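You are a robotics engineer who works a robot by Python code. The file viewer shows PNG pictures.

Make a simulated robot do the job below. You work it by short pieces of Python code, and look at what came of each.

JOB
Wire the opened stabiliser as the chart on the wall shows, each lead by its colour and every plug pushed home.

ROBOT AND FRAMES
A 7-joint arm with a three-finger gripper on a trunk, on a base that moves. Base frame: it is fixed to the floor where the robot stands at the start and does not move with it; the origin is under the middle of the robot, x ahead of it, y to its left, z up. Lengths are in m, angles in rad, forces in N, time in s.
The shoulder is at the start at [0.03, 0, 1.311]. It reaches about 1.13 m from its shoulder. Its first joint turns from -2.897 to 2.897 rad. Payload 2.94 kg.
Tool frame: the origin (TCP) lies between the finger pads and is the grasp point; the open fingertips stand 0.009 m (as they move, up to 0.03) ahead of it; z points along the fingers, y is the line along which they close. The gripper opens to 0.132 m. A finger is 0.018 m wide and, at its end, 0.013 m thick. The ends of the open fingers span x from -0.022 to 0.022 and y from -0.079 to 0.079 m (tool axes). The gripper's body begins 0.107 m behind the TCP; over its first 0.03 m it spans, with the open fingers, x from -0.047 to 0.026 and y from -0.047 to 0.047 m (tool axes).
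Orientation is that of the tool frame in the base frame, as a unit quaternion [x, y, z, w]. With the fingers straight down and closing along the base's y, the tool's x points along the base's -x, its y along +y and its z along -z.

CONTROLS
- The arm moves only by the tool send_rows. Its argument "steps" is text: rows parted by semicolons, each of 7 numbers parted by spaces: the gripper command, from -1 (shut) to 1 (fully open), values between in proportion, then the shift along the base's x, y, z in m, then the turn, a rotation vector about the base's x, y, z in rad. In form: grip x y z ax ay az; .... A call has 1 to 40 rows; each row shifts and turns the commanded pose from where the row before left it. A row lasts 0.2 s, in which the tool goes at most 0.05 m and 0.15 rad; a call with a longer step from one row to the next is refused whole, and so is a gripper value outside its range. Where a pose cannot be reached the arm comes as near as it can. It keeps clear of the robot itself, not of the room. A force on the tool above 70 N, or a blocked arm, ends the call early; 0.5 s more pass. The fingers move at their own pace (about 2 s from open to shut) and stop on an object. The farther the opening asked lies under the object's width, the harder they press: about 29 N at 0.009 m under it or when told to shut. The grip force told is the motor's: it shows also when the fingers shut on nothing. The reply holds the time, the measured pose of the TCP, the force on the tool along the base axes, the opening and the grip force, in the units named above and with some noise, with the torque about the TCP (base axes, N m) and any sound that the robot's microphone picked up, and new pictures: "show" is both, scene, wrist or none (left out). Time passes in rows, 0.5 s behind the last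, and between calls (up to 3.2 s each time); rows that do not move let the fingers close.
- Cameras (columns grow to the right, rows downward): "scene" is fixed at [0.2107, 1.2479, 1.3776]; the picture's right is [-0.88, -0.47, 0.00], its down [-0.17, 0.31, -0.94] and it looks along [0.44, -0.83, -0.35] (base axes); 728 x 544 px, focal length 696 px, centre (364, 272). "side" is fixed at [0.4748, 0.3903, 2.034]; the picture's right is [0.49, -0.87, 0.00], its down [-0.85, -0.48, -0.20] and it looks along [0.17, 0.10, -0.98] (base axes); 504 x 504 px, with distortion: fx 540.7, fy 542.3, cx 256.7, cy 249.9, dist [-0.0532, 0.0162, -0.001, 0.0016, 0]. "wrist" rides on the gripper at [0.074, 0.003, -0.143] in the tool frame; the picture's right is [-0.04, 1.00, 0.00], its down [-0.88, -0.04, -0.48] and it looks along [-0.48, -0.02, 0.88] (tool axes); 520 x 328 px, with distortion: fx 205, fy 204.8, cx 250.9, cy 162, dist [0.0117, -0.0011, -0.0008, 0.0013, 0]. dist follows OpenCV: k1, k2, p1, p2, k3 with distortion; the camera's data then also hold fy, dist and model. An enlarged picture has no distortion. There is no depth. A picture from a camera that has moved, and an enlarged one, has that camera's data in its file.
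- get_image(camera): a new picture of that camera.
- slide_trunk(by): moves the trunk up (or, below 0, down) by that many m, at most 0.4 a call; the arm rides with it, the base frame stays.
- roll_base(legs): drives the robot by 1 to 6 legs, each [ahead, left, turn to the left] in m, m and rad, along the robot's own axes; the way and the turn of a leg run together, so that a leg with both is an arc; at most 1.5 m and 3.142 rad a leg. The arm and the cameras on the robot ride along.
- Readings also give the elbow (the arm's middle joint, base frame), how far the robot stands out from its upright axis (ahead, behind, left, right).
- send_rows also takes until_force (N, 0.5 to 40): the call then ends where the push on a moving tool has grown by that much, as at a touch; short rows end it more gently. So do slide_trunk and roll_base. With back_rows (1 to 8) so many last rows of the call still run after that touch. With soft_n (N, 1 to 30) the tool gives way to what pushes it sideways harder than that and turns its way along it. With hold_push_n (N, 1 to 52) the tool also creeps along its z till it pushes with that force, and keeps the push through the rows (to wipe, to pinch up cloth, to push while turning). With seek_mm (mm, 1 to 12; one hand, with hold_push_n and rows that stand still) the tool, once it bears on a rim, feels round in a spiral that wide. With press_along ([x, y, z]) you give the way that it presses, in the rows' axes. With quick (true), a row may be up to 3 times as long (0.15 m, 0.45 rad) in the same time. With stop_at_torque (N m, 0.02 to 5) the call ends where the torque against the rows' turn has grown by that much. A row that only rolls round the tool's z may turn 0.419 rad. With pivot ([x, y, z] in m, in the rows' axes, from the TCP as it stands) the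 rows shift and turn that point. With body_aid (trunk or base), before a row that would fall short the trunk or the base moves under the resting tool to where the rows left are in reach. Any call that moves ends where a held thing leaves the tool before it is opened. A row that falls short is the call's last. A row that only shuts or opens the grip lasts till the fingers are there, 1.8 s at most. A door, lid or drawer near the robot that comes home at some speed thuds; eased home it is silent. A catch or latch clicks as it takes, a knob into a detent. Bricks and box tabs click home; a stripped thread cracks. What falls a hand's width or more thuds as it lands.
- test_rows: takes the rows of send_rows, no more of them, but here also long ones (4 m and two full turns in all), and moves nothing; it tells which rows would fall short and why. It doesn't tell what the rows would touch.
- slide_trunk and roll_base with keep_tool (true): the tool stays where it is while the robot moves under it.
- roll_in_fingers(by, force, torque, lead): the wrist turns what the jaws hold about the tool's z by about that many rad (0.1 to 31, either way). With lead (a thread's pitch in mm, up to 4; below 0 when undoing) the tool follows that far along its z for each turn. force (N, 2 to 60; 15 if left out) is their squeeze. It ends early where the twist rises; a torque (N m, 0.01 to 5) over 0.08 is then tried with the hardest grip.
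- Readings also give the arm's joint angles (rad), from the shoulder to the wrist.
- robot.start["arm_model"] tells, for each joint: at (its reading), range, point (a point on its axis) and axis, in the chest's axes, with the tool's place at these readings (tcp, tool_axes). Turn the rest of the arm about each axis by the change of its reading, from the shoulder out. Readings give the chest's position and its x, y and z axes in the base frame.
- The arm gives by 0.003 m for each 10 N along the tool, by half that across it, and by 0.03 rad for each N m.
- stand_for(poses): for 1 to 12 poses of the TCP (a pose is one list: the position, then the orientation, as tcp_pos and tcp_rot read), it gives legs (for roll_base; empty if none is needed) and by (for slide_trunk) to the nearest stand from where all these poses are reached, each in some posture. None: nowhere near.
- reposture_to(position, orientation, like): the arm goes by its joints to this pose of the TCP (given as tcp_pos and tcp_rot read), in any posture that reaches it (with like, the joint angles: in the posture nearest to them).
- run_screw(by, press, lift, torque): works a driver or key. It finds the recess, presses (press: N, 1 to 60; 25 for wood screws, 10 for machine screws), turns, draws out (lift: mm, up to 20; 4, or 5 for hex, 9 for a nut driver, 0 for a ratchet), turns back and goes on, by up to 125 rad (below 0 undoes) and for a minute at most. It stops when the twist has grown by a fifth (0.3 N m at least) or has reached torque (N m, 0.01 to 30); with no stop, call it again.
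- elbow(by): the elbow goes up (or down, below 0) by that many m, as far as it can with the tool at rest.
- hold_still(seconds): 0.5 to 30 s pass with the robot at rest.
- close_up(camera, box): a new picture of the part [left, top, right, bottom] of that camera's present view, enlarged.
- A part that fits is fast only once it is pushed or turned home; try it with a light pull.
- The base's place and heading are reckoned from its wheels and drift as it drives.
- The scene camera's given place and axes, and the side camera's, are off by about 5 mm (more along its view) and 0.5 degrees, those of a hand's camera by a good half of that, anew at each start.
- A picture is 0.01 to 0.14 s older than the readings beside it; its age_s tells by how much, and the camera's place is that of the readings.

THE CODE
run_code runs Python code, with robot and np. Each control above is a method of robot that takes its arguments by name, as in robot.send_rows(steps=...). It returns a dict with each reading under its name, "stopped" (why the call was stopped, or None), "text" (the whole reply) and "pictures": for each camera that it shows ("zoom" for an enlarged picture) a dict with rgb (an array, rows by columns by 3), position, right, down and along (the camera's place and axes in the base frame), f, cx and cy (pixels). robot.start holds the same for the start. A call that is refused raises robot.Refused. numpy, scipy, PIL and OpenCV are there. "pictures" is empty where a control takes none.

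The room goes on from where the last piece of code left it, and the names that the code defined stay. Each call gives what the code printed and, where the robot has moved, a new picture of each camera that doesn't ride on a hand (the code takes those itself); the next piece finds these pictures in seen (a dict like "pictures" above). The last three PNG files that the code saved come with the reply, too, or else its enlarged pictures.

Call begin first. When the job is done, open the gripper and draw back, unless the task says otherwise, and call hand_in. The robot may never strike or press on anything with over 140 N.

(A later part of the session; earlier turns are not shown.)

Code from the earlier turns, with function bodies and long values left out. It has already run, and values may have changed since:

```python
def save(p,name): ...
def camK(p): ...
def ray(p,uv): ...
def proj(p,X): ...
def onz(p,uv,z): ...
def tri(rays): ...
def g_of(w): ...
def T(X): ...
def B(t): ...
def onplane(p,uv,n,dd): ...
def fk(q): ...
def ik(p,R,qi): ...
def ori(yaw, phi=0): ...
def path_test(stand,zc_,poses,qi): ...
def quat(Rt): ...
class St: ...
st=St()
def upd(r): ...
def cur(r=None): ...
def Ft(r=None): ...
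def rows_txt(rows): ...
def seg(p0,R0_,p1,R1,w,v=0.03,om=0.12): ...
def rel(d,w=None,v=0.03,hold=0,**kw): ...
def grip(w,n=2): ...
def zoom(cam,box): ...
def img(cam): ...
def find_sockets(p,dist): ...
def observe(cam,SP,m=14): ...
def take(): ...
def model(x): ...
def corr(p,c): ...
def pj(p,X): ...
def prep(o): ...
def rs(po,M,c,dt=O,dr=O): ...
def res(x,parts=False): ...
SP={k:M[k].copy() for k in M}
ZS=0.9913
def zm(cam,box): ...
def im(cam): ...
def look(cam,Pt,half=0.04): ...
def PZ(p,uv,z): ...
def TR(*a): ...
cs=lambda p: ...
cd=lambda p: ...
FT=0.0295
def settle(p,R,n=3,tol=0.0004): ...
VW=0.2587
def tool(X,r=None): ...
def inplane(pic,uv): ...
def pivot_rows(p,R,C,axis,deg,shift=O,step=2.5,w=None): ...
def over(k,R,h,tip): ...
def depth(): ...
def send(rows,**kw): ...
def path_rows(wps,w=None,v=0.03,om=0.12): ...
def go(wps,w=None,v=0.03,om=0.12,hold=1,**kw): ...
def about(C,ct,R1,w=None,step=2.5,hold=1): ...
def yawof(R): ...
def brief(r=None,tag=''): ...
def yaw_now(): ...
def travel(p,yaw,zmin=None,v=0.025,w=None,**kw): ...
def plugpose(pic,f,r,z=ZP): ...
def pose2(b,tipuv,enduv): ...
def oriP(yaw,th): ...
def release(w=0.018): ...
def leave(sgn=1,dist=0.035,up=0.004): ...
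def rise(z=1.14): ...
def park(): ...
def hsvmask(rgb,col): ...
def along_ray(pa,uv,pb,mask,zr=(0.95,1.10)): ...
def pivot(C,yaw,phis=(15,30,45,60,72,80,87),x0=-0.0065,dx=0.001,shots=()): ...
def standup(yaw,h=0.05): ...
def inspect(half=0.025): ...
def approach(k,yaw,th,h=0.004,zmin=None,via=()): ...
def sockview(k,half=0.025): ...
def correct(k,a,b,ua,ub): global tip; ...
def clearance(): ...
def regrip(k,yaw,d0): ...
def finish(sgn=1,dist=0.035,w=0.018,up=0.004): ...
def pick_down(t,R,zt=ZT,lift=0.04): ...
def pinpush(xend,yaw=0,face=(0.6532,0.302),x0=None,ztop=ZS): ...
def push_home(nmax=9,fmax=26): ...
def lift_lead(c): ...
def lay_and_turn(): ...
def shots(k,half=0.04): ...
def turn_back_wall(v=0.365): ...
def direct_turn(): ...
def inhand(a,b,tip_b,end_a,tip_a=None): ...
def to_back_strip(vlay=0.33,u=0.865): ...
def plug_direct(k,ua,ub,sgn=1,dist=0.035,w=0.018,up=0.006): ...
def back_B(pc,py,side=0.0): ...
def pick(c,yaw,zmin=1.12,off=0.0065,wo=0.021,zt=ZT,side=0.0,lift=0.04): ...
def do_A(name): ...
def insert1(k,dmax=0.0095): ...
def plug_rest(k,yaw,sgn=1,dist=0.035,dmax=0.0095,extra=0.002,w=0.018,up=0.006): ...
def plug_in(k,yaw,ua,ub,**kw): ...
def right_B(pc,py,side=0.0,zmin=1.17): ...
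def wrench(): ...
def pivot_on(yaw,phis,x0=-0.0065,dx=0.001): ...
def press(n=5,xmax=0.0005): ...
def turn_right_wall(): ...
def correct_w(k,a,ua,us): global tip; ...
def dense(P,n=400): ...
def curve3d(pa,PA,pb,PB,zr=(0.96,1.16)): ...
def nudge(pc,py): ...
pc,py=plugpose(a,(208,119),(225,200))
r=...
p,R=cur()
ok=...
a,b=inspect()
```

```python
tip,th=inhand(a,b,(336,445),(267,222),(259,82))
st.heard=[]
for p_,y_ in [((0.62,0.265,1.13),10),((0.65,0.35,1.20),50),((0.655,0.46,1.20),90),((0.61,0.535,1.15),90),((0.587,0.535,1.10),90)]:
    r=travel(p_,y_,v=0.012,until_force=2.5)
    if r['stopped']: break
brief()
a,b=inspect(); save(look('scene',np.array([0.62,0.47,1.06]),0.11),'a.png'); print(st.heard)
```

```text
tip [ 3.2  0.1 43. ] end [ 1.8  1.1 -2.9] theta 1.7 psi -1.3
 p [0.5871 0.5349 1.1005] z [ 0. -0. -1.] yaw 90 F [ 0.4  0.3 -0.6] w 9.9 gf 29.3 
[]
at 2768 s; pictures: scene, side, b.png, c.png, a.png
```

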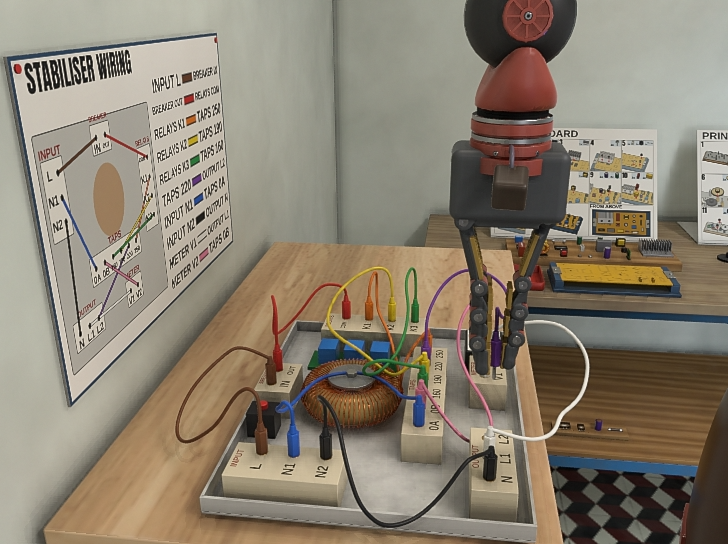

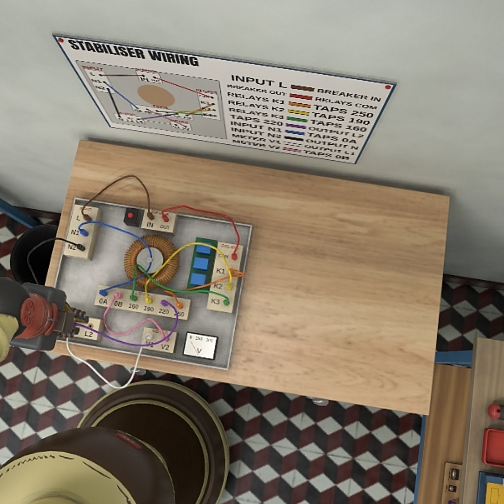

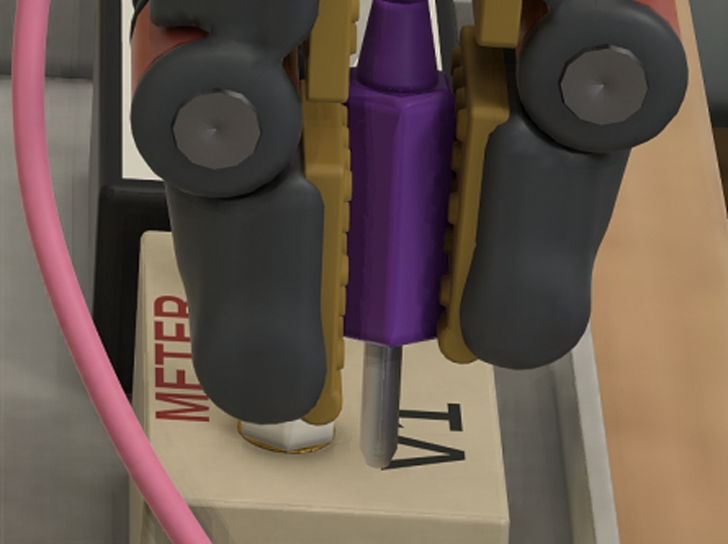

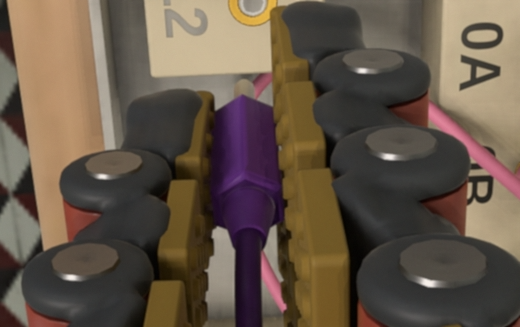

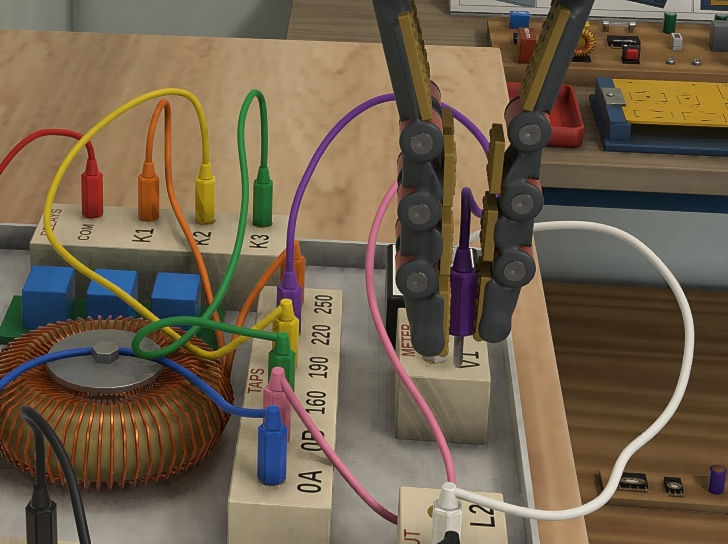

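```python
tip,th=inhand(a,b,(377,465),(247,238),(245,82))
st.heard=[]
ok=approach('L2',90,th,h=0.005)
a,b=sockview('L2'); save(look('scene',np.array([0.60,0.47,1.05]),0.1),'a.png'); print(st.heard)
```

```text
tip [ 4.8 -2.1 42.3] end [-0.2 -2.  -3.4] theta 6.3 psi -0.0
over p [0.5889 0.5328 1.0405] z [ 0.   -0.11 -0.99] yaw 90 F [-0.  -0.4  0. ] w 9.9 gf 29.0 
tip err [-0.  -0.4  6.5]
[]
at 2771 s; pictures: scene, side, b.png, c.png, a.png
```

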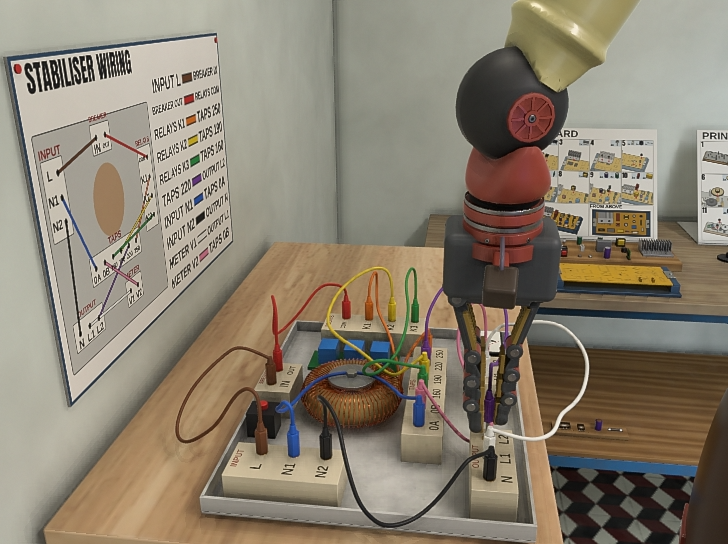

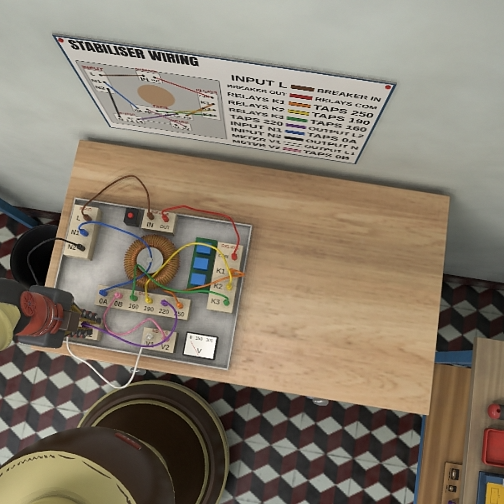

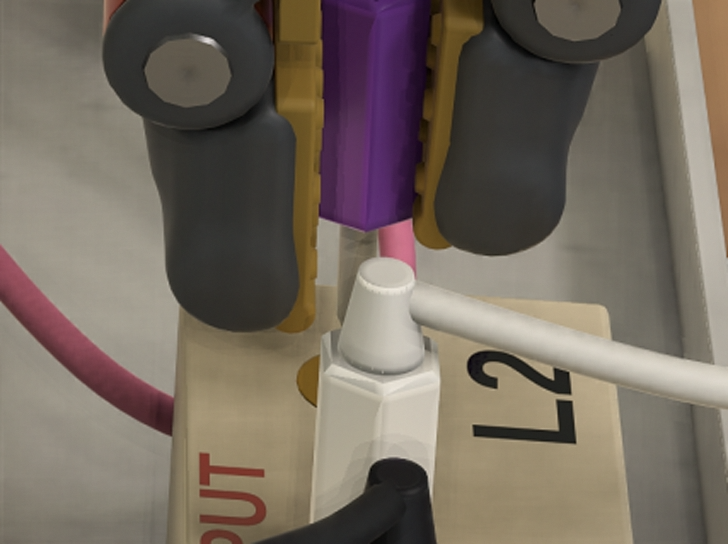

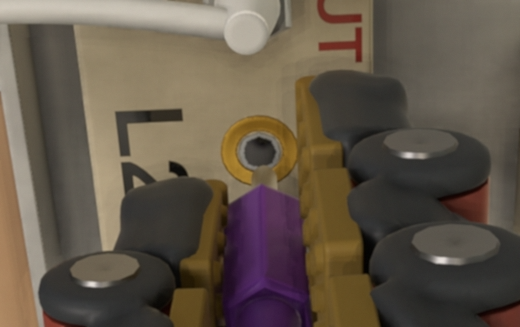

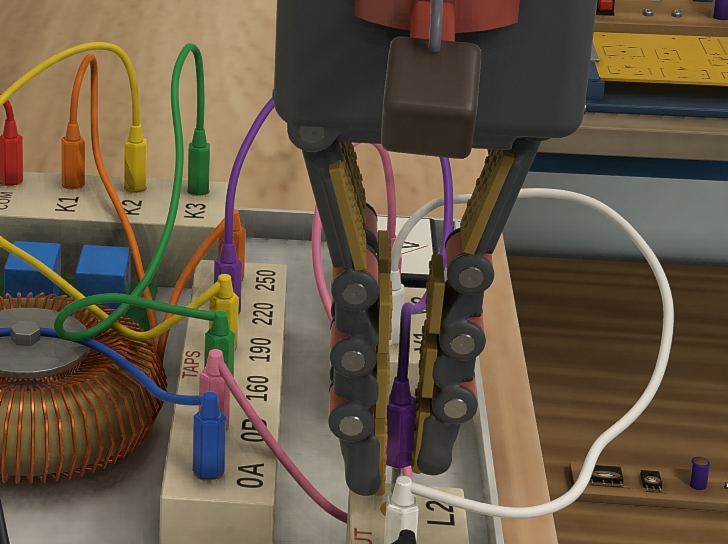

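```python
correct_w('L2',a,(265,169),(260,150))
ok=plug_rest('L2',90,dist=0,w=0.026); print(ok,st.heard)
save(look('scene',SP['L2']+[0,0,0.04],0.07),'b.png'); save(look('wrist',SP['L2']+[0,0,0.035],0.05),'c.png')
```

```text
tip tool [ 3.7 -1.4 42.3] sock seen-known [-0.1 -2.  -0.1] tip-sock [0.7 0.4 6.7]
now [-0.3 -0.3  5.1]
  ins d/F -2.1/0 -0.3/-0 2.3/1 5.5/3 7.9/5 9.9/7 clr 0.9 [-0.5  0.2] [-1.   0.8  7.1]
regrip p [0.5893 0.5337 1.0331] z [-0. -0. -1.] yaw 90 F [0.1 0.6 0.4] w 15.7 gf 0.0 
grip 0.0075
   >> ['heard: snap']
  push dz/F 0.1/7 3.1/8 4.3/11 4.3/17 4.3/23 Fxy [-6.7 -0.6] clr 7.3
home True
open p [0.587  0.5325 1.0298] z [-0.01  0.   -1.  ] yaw 90 F [ 0.1  0.2 -0.7] w 25.4 gf 0.1 
True ['heard: snap']
at 2788 s; pictures: scene, side, b.png, c.png
```

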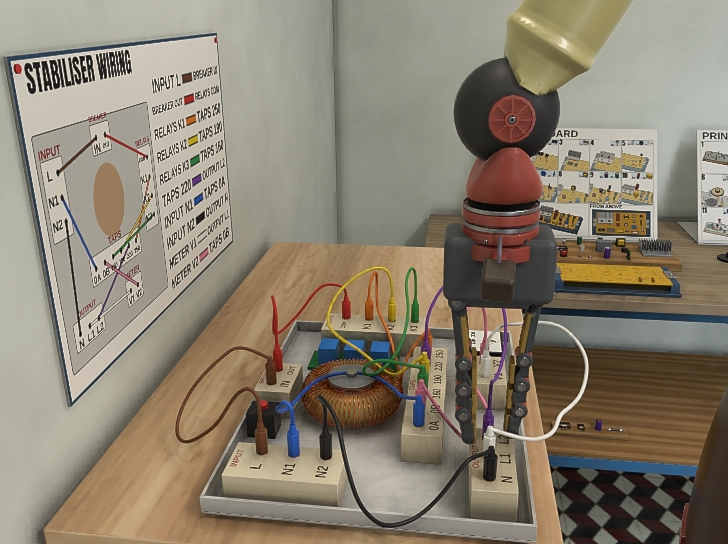

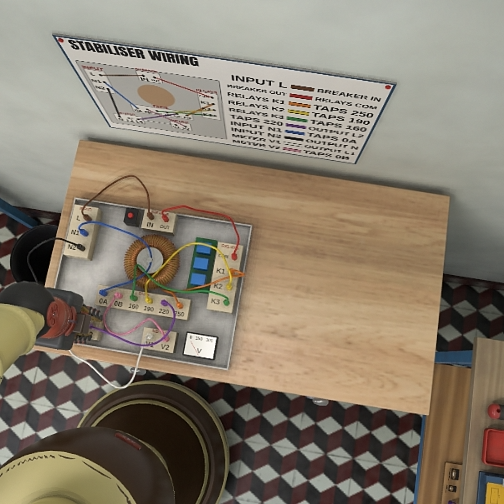

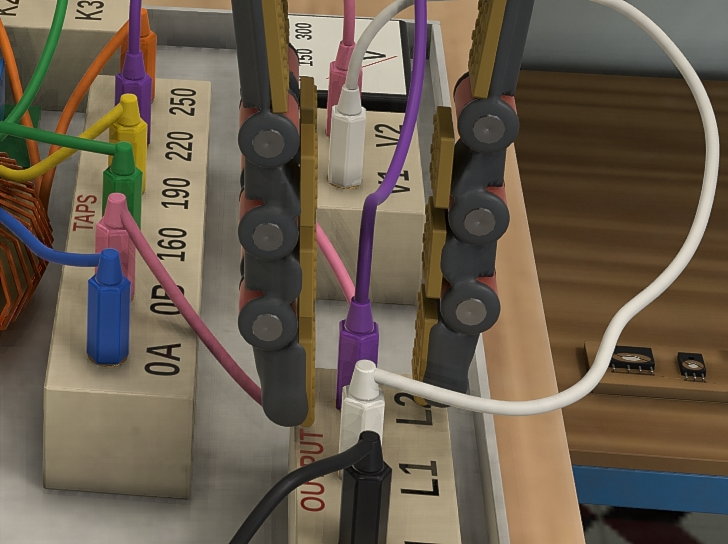

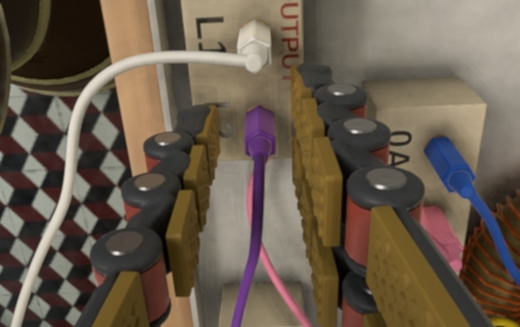

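```python
if rise(1.22):
    travel((0.50,0.70,1.25),120,v=0.03); brief()
print(st.heard)
save(look('side',np.array([0.69,0.44,0.99]),0.21),'a.png'); save(look('scene',np.array([0.69,0.44,1.01]),0.14),'b.png')
save(robot.close_up(camera='side',box=[50,25,400,175])['pictures']['zoom'],'c.png')
```

```text
rise p [0.5904 0.5325 1.2181] z [-0.01 -0.   -1.  ] yaw 90 F [ 0.3  0.2 -0.3] w 25.4 gf 0.0 
 p [0.499  0.7011 1.2493] z [ 0.01 -0.   -1.  ] yaw 120 F [ 0.7 -0.1  0.2] w 25.4 gf 0.1 
['heard: snap']
at 2798 s; pictures: scene, side, a.png, b.png, c.png
```

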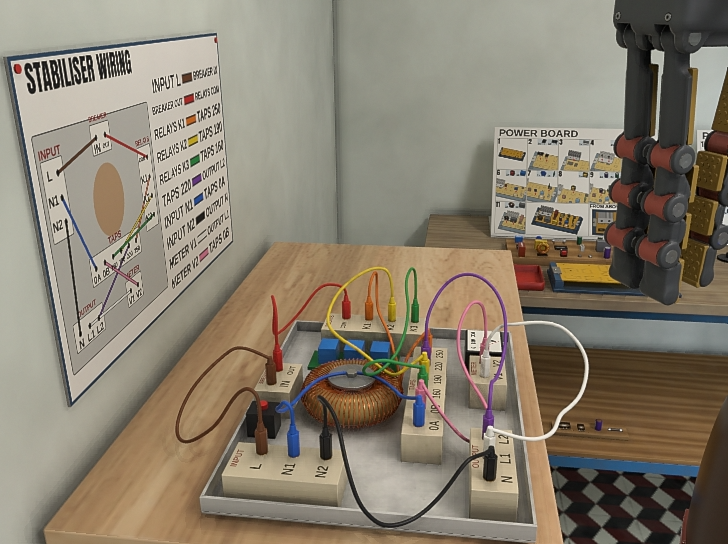

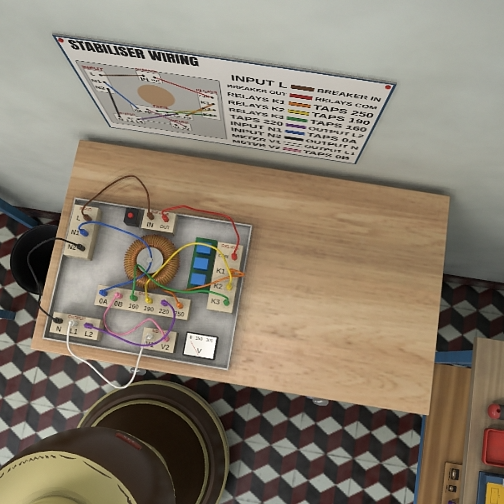

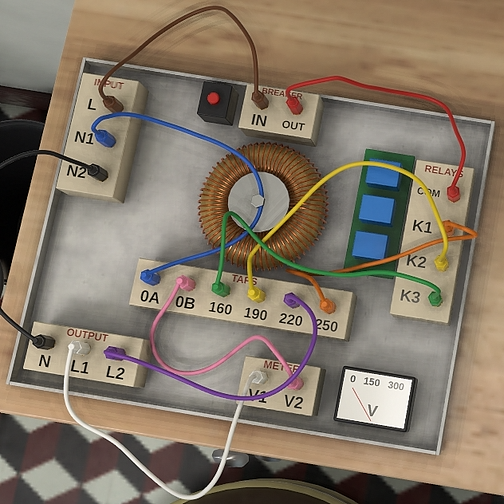

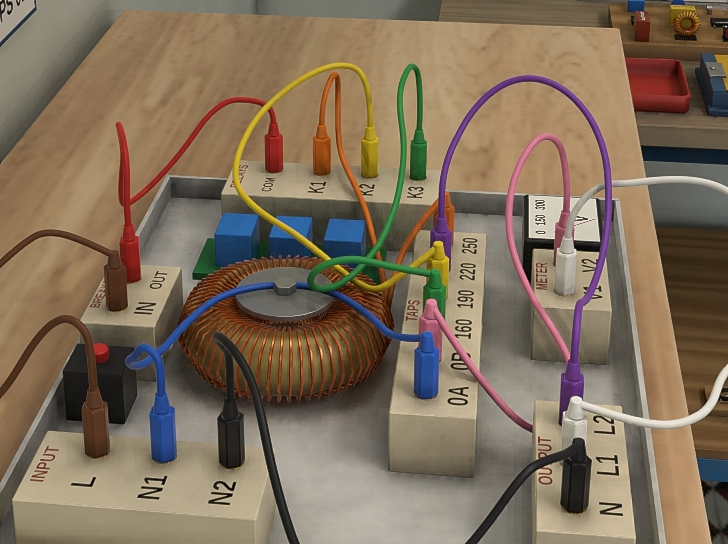

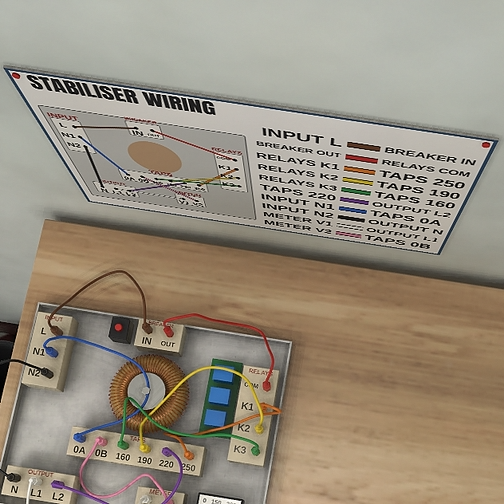

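```python
from PIL import Image, ImageDraw
def tile(k,cam='scene'):
    pic=look(cam,SP[k]+[0,0,0.016],0.018)
    I=Image.fromarray(pic['rgb']); d=ImageDraw.Draw(I)
    for z_,c_ in ((0,'cyan'),(0.032,'cyan')):
        q=proj(pic,B(SP[k]+[0,0,z_])[None])[0]
        d.line([(q[0]-130,q[1]),(q[0]-75,q[1])],fill=c_,width=3); d.line([(q[0]+75,q[1]),(q[0]+130,q[1])],fill=c_,width=3)
    W,H=I.size; I=I.crop((W//2-150,0,W//2+150,H)); ImageDraw.Draw(I).text((5,5),k,fill='white'); return I.resize((225,408))
groups=[['COM','K1','K2','K3','L','N1','N2','IN'],['OUT','250','220','190','160','0B','0A','V2'],['V1','L2','L1','N']]
for g,n in zip(groups,'abc'):
    M=Image.new('RGB',(900,408*((len(g)+3)//4)))
    for i,k in enumerate(g): M.paste(tile(k),(225*(i%4),408*(i//4)))
    M.save(n+'.png')
```

```text
Traceback (most recent call last):
  File "code203", line 12, in <module>
    for i,k in enumerate(g): M.paste(tile(k),(225*(i%4),408*(i//4)))
                                     ~~~~^^^
  File "code203", line 7, in tile
    d.line([(q[0]-130,q[1]),(q[0]-75,q[1])],fill=c_,width=3); d.line([(q[0]+75,q[1]),(q[0]+130,q[1])],fill=c_,width=3)
             ~^^^
IndexError: invalid index to scalar variable.
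at 2798 s; pictures: 2313_zoom.png
```

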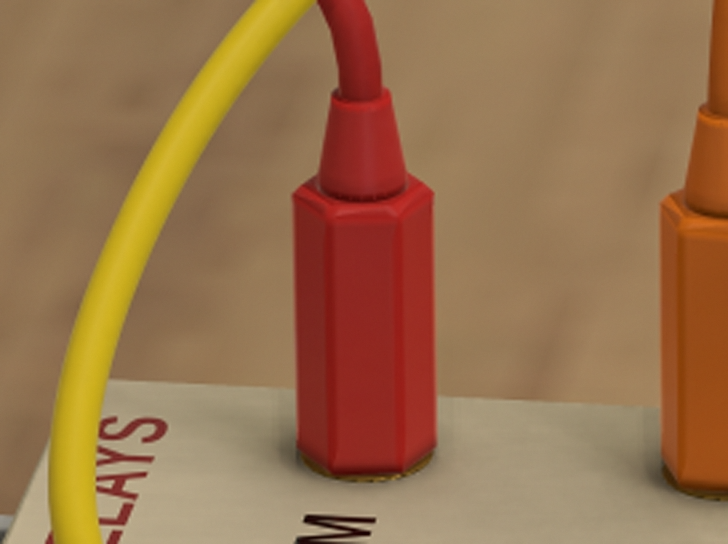

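```python
def tile(k,cam='scene'):
    pic=look(cam,SP[k]+[0,0,0.016],0.019)
    I=Image.fromarray(pic['rgb']); d=ImageDraw.Draw(I)
    for z_,c_ in ((0,'cyan'),(0.032,'cyan')):
        q=np.ravel(proj(pic,B(SP[k]+[0,0,z_])))
        d.line([(q[0]-130,q[1]),(q[0]-75,q[1])],fill=c_,width=3); d.line([(q[0]+75,q[1]),(q[0]+130,q[1])],fill=c_,width=3)
    W,H=I.size; I=I.crop((W//2-150,0,W//2+150,H)).resize((225,408)); ImageDraw.Draw(I).text((5,5),k,fill='white'); return I
for g,n in zip(groups,'abc'):
    M=Image.new('RGB',(900,408*((len(g)+3)//4)))
    for i,k in enumerate(g): M.paste(tile(k),(225*(i%4),408*(i//4)))
    M.save(n+'.png')
```

```text
at 2798 s; pictures: a.png, b.png, c.png
```

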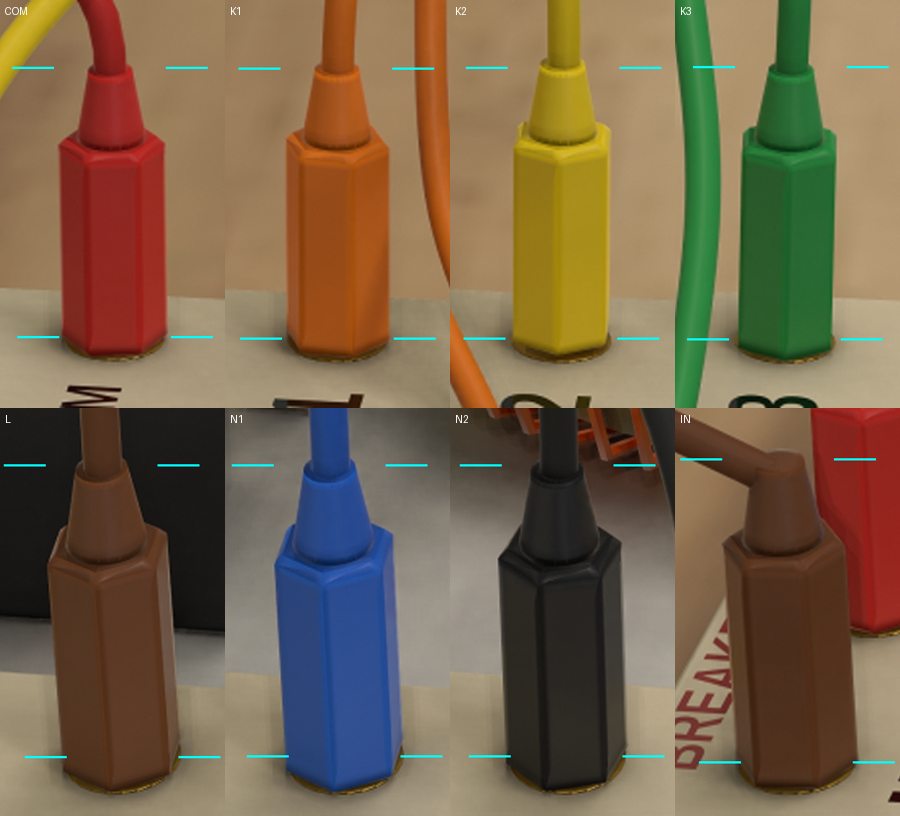

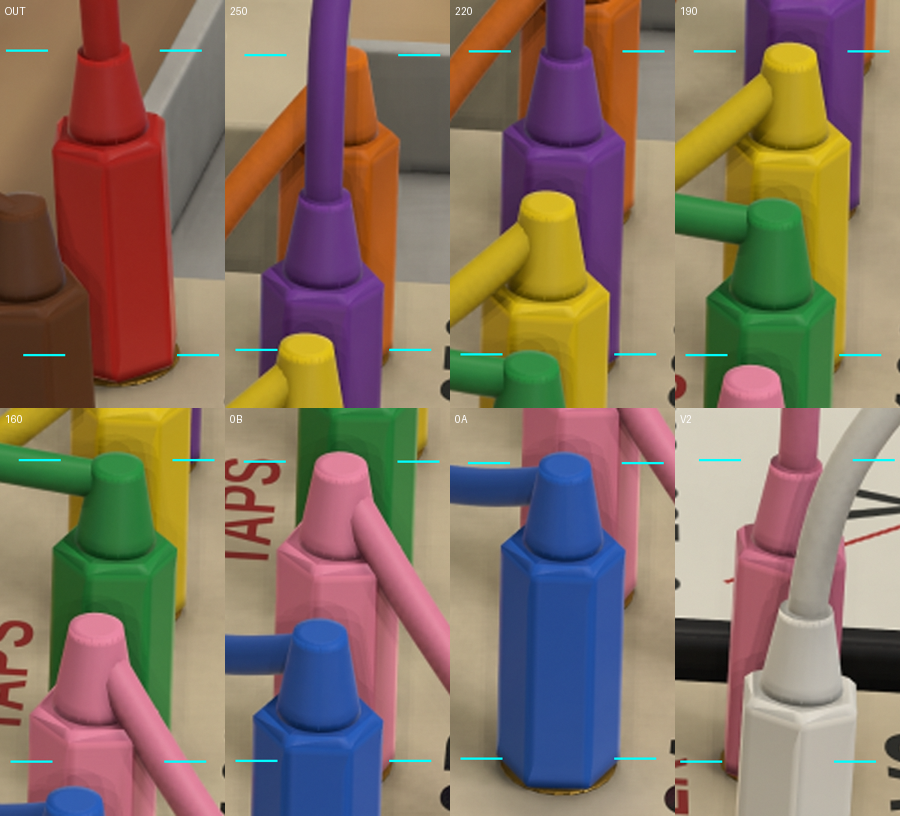

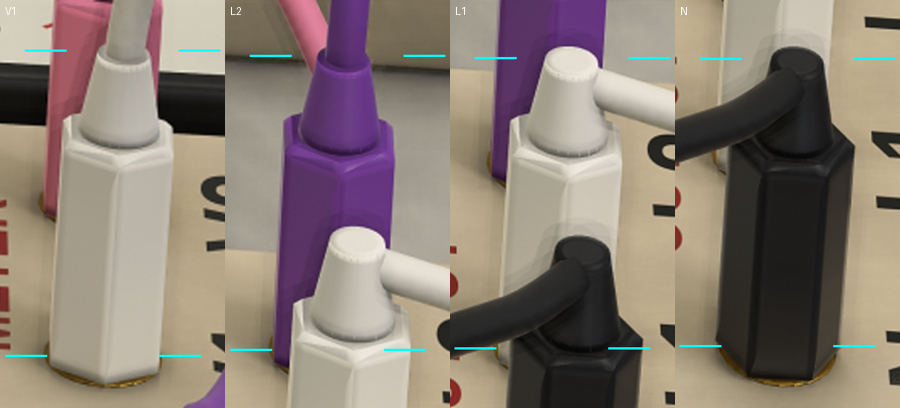

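```python
st.heard=[]
travel((0.60,0.40,1.25),190,v=0.035,w=0.017)
travel((0.7025,0.225,1.22),270,v=0.03)
R=ori(270); z=ZS+FT+0.008
r=go([((0.7025,0.225,1.10),R),((0.7025,0.228,z),R)],v=0.01,until_force=3); brief()
if not r['stopped']:
    r=go([((0.7025,0.245,z),R)],v=0.003,until_force=2.5); brief()
save(look('scene',SP['K2']+[0,-0.01,0.04],0.07),'b.png'); save(look('wrist',SP['K2']+[0,-0.01,0.03],0.05),'c.png'); save(look('side',SP['K2']+[0,0,0.03],0.08),'a.png')
```

```text
p [0.7049 0.2282 1.028 ] z [-0. -0. -1.] yaw 270 F [-0.1  0.8  1. ] w 16.4 gf 0.0 
 p [0.7005 0.2442 1.0278] z [-0. -0. -1.] yaw 270 F [0.3 0.1 0.3] w 16.4 gf 0.0
at 2814 s; pictures: scene, side, b.png, c.png, a.png
```

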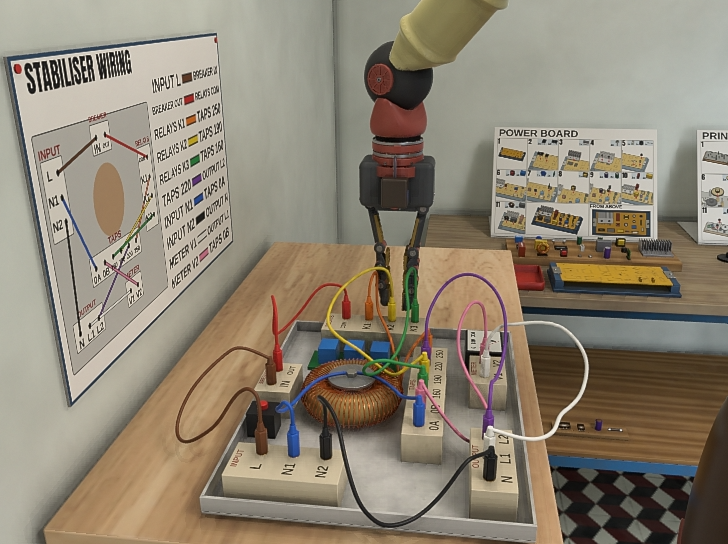

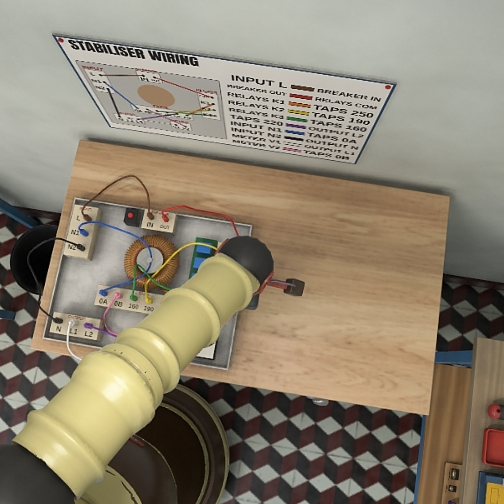

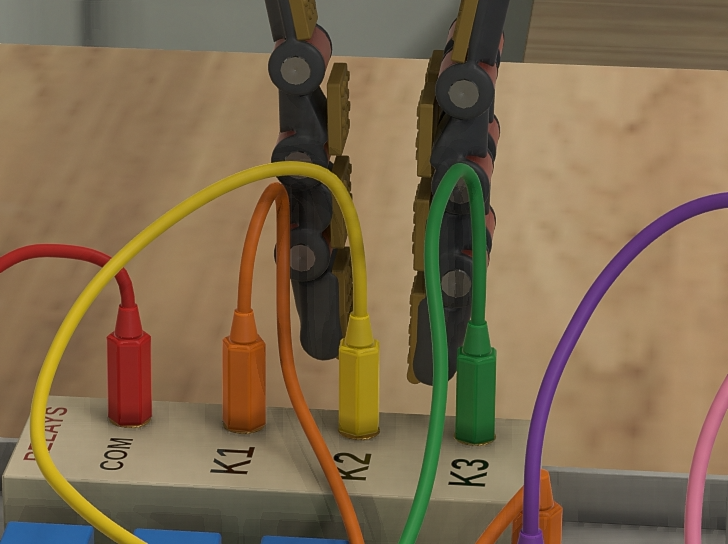

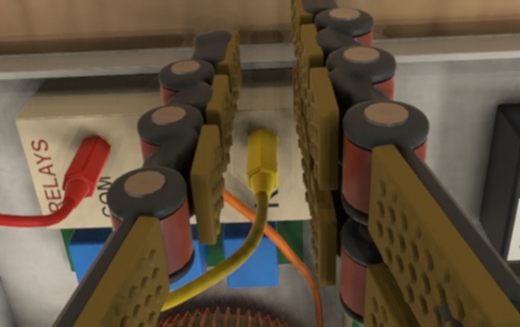

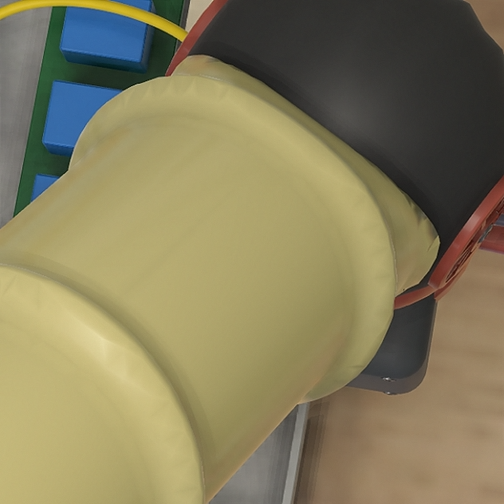

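```python
r=go([((0.7025,0.262,z+0.001),R),((0.7025,0.278,z+0.001),R)],v=0.002,until_force=2.5); brief()
if not r['stopped']:
    grip(0.001,3); print(st.r['grip_width']); z0=cur()[0][2]
    for i in range(7):
        r=rel([0,0,-0.002],v=0.001,until_force=14); print('%.1f/%.0f'%((z0-cur()[0][2])*1000,Ft()[2]),end=' ')
        if Ft()[2]>19 or r['stopped']: break
    print(Ft()); release(0.016)
tile('K2').save('a.png'); save(look('scene',SP['K2']+[0,-0.01,0.04],0.07),'b.png'); save(look('wrist',SP['K2']+[0,0.0,0.03],0.05),'c.png'); print(st.heard)
```

```text
p [0.7038 0.2781 1.0282] z [-0. -0. -1.] yaw 270 F [ 0.6 -2.7  0.8] w 16.4 gf 0.0 
0.01
0.1/5 0.1/8 -1.1/10 -1.0/14 -0.9/19 0.7/26 [-3.3432 -0.6879 25.6   ]
open p [0.7039 0.2772 1.0272] z [-0.01  0.   -1.  ] yaw 270 F [ 0.8 -0.4 -0.6] w 15.7 gf 0.1 
[]
at 2826 s; pictures: scene, side, a.png, b.png, c.png
```

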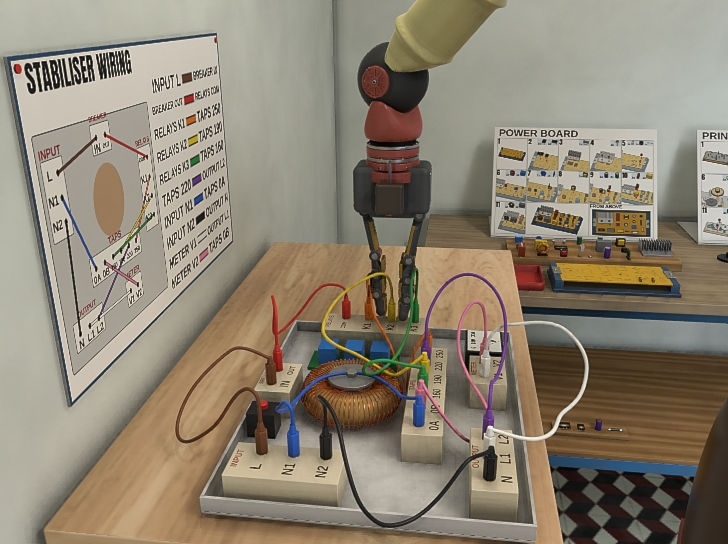

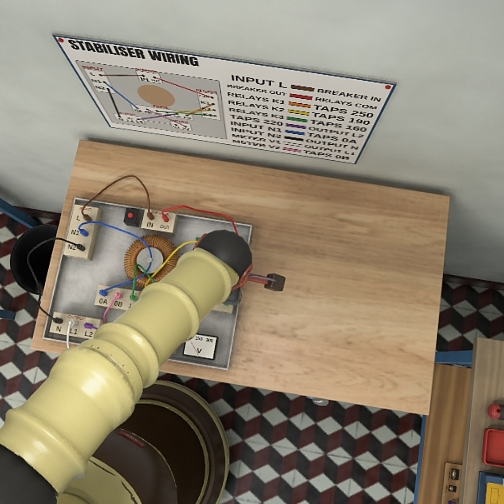

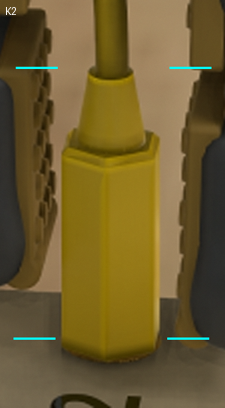

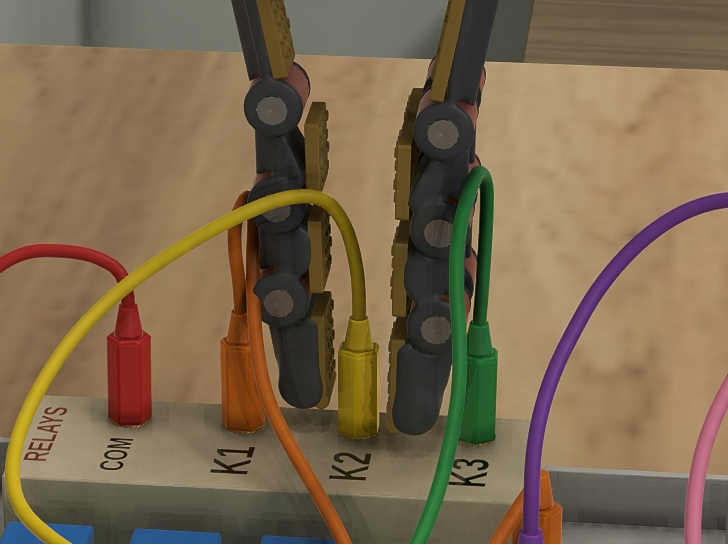

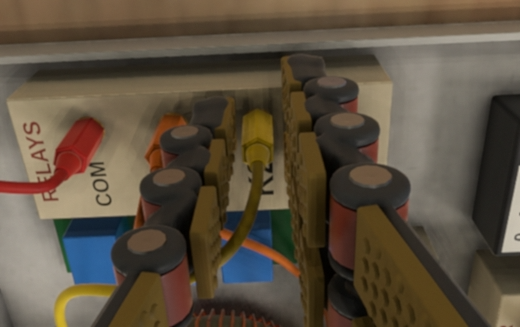

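```python
r=rel([-0.0005,-0.055,0.001],v=0.002,until_force=3,hold=1); brief()
save(look('scene',SP['K2']+[0,-0.01,0.04],0.07),'b.png'); save(look('wrist',SP['K2']+[0,0.0,0.03],0.06),'c.png'); print(st.heard)
```

```text
p [0.7063 0.2198 1.0264] z [-0.01  0.   -1.  ] yaw 270 F [ 0.2 -0.7  0. ] w 15.9 gf 0.1 
[]
at 2832 s; pictures: scene, side, b.png, c.png
```

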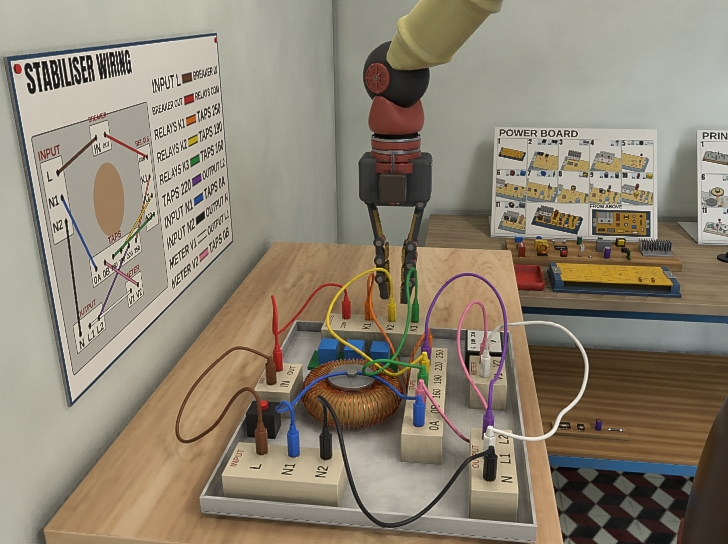

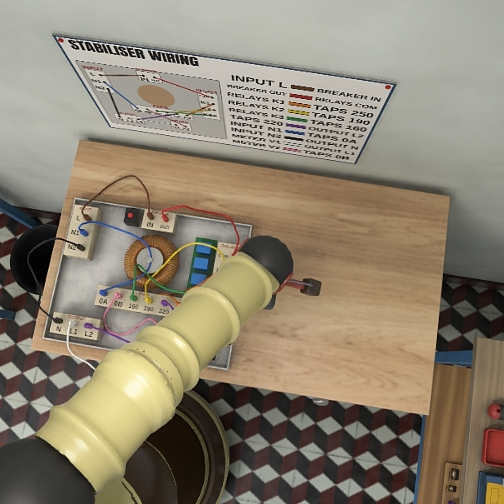

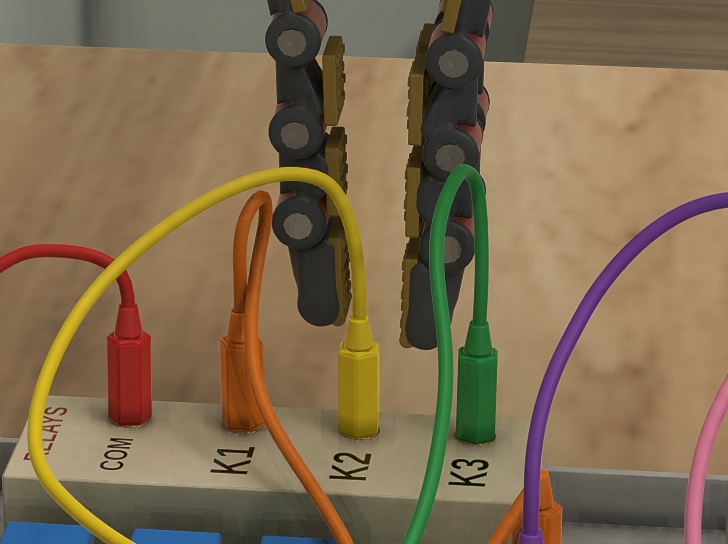

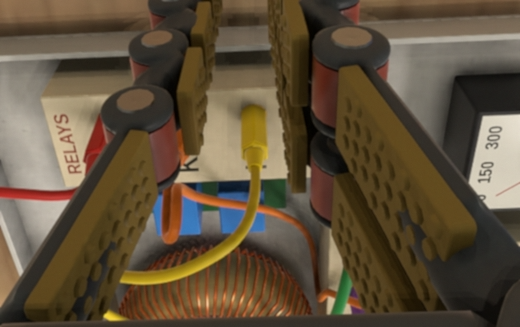

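```python
if rise(1.25):
    travel((0.55,0.42,1.30),190,v=0.03); travel((0.47,0.72,1.32),150,v=0.03)
    robot.send_rows(steps='1 0 0 0 0 0 0; 1 0 0 0 0 0 0'); r=upd(robot.hold_still(seconds=6)); print(r['text'][:260])
print(st.heard)
for g,n in zip([['COM','K1','K2','K3','L','N1','N2','IN','OUT','250'],['220','190','160','0B','0A','V2','V1','L2','L1','N']],'ab'):
    M=Image.new('RGB',(1125,816))
    for i,k in enumerate(g): M.paste(tile(k),(225*(i%5),408*(i//5)))
    M.save(n+'.png')
save(look('side',np.array([0.69,0.44,0.99]),0.21),'c.png')
```

```text
rise p [0.7053 0.2197 1.2465] z [-0.01  0.   -1.  ] yaw 270 F [-1.1 -0.1  0. ] w 15.9 gf 0.0 
time_s: 2856.9
tcp_pos: [0.1932, 0.8363, 1.3195]
tcp_rot: [0.085, 0.996, -0.002, -0.002]
ft_force: [0.1, -0.4, -0.1]
mean force: [0.01, -0.01, 0.04]
ft_torque: [0.0, 0.01, -0.02]
grip_width: 0.1323
finger_force: 0.0
joint angles: [-1.014, -0.293, 0.07, 1.998, 
[]
at 2857 s; pictures: scene, side, a.png, b.png, c.png
```

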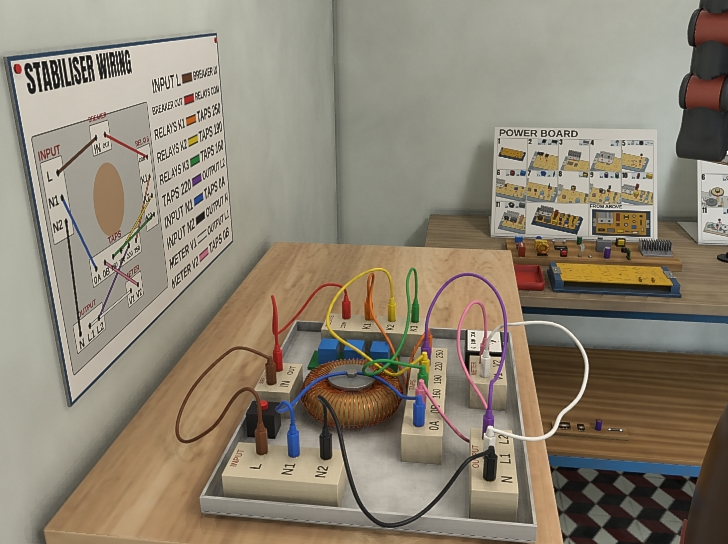

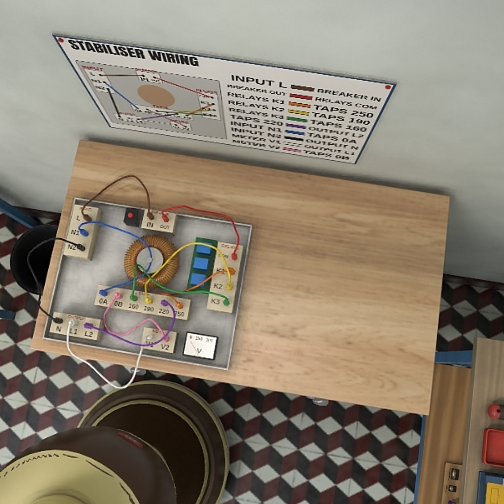

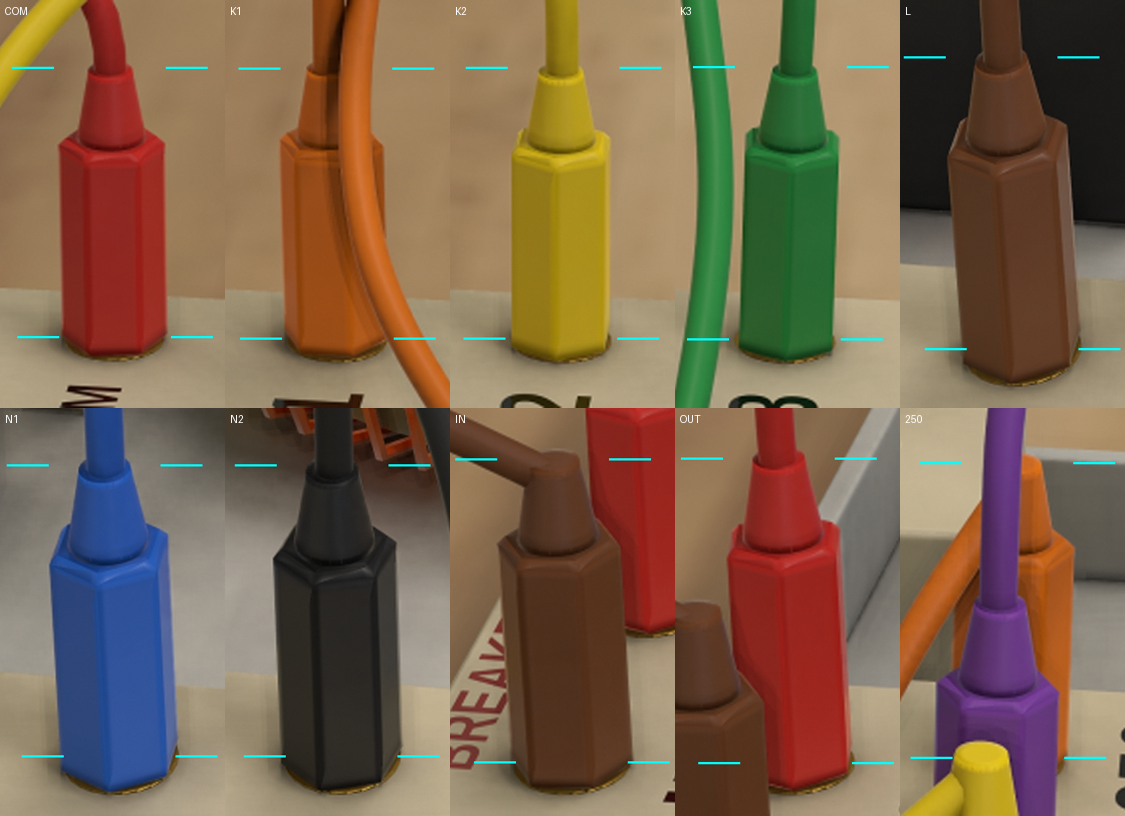

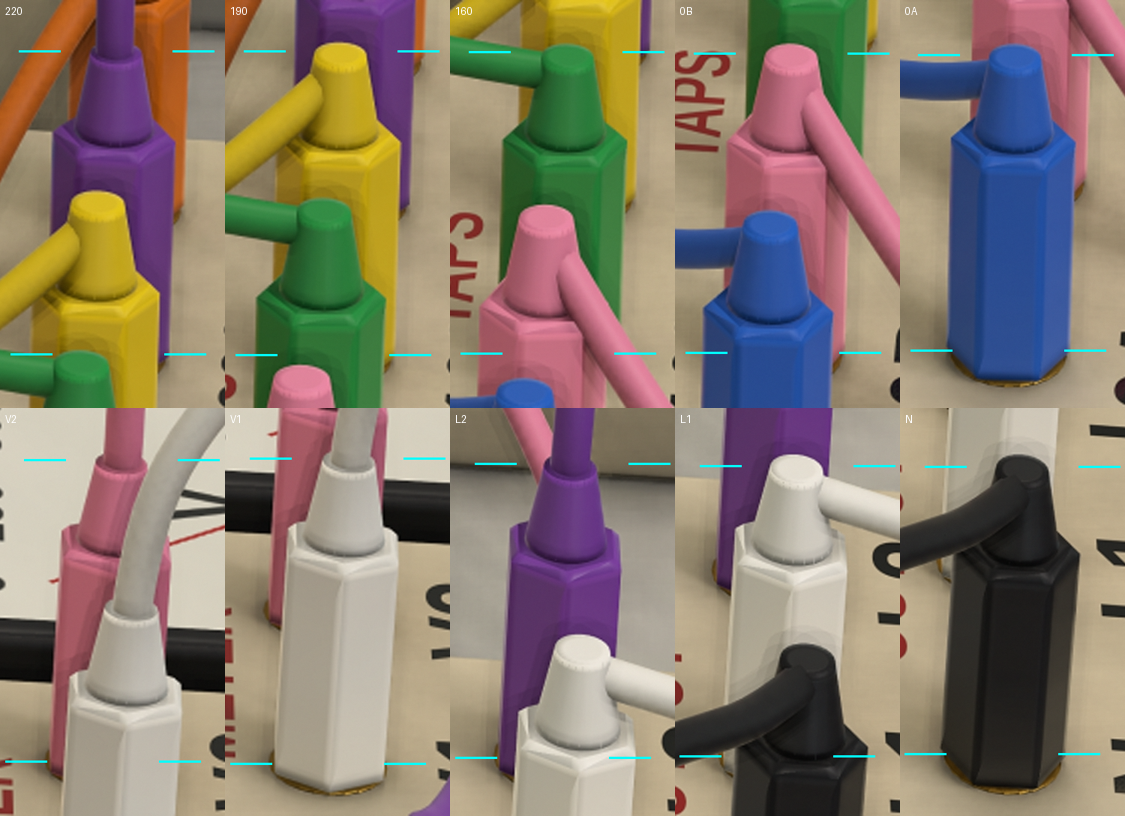

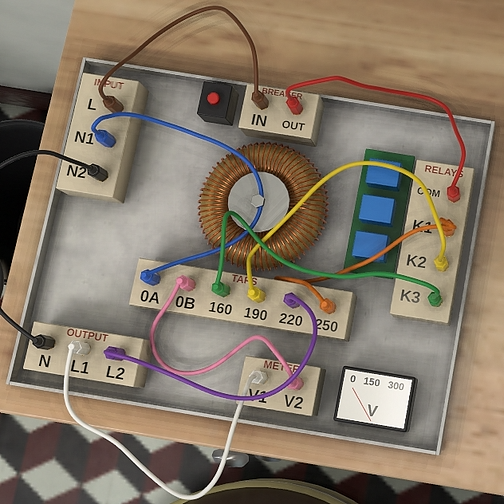

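Request:
hand_in()

```text
Handed in.
```

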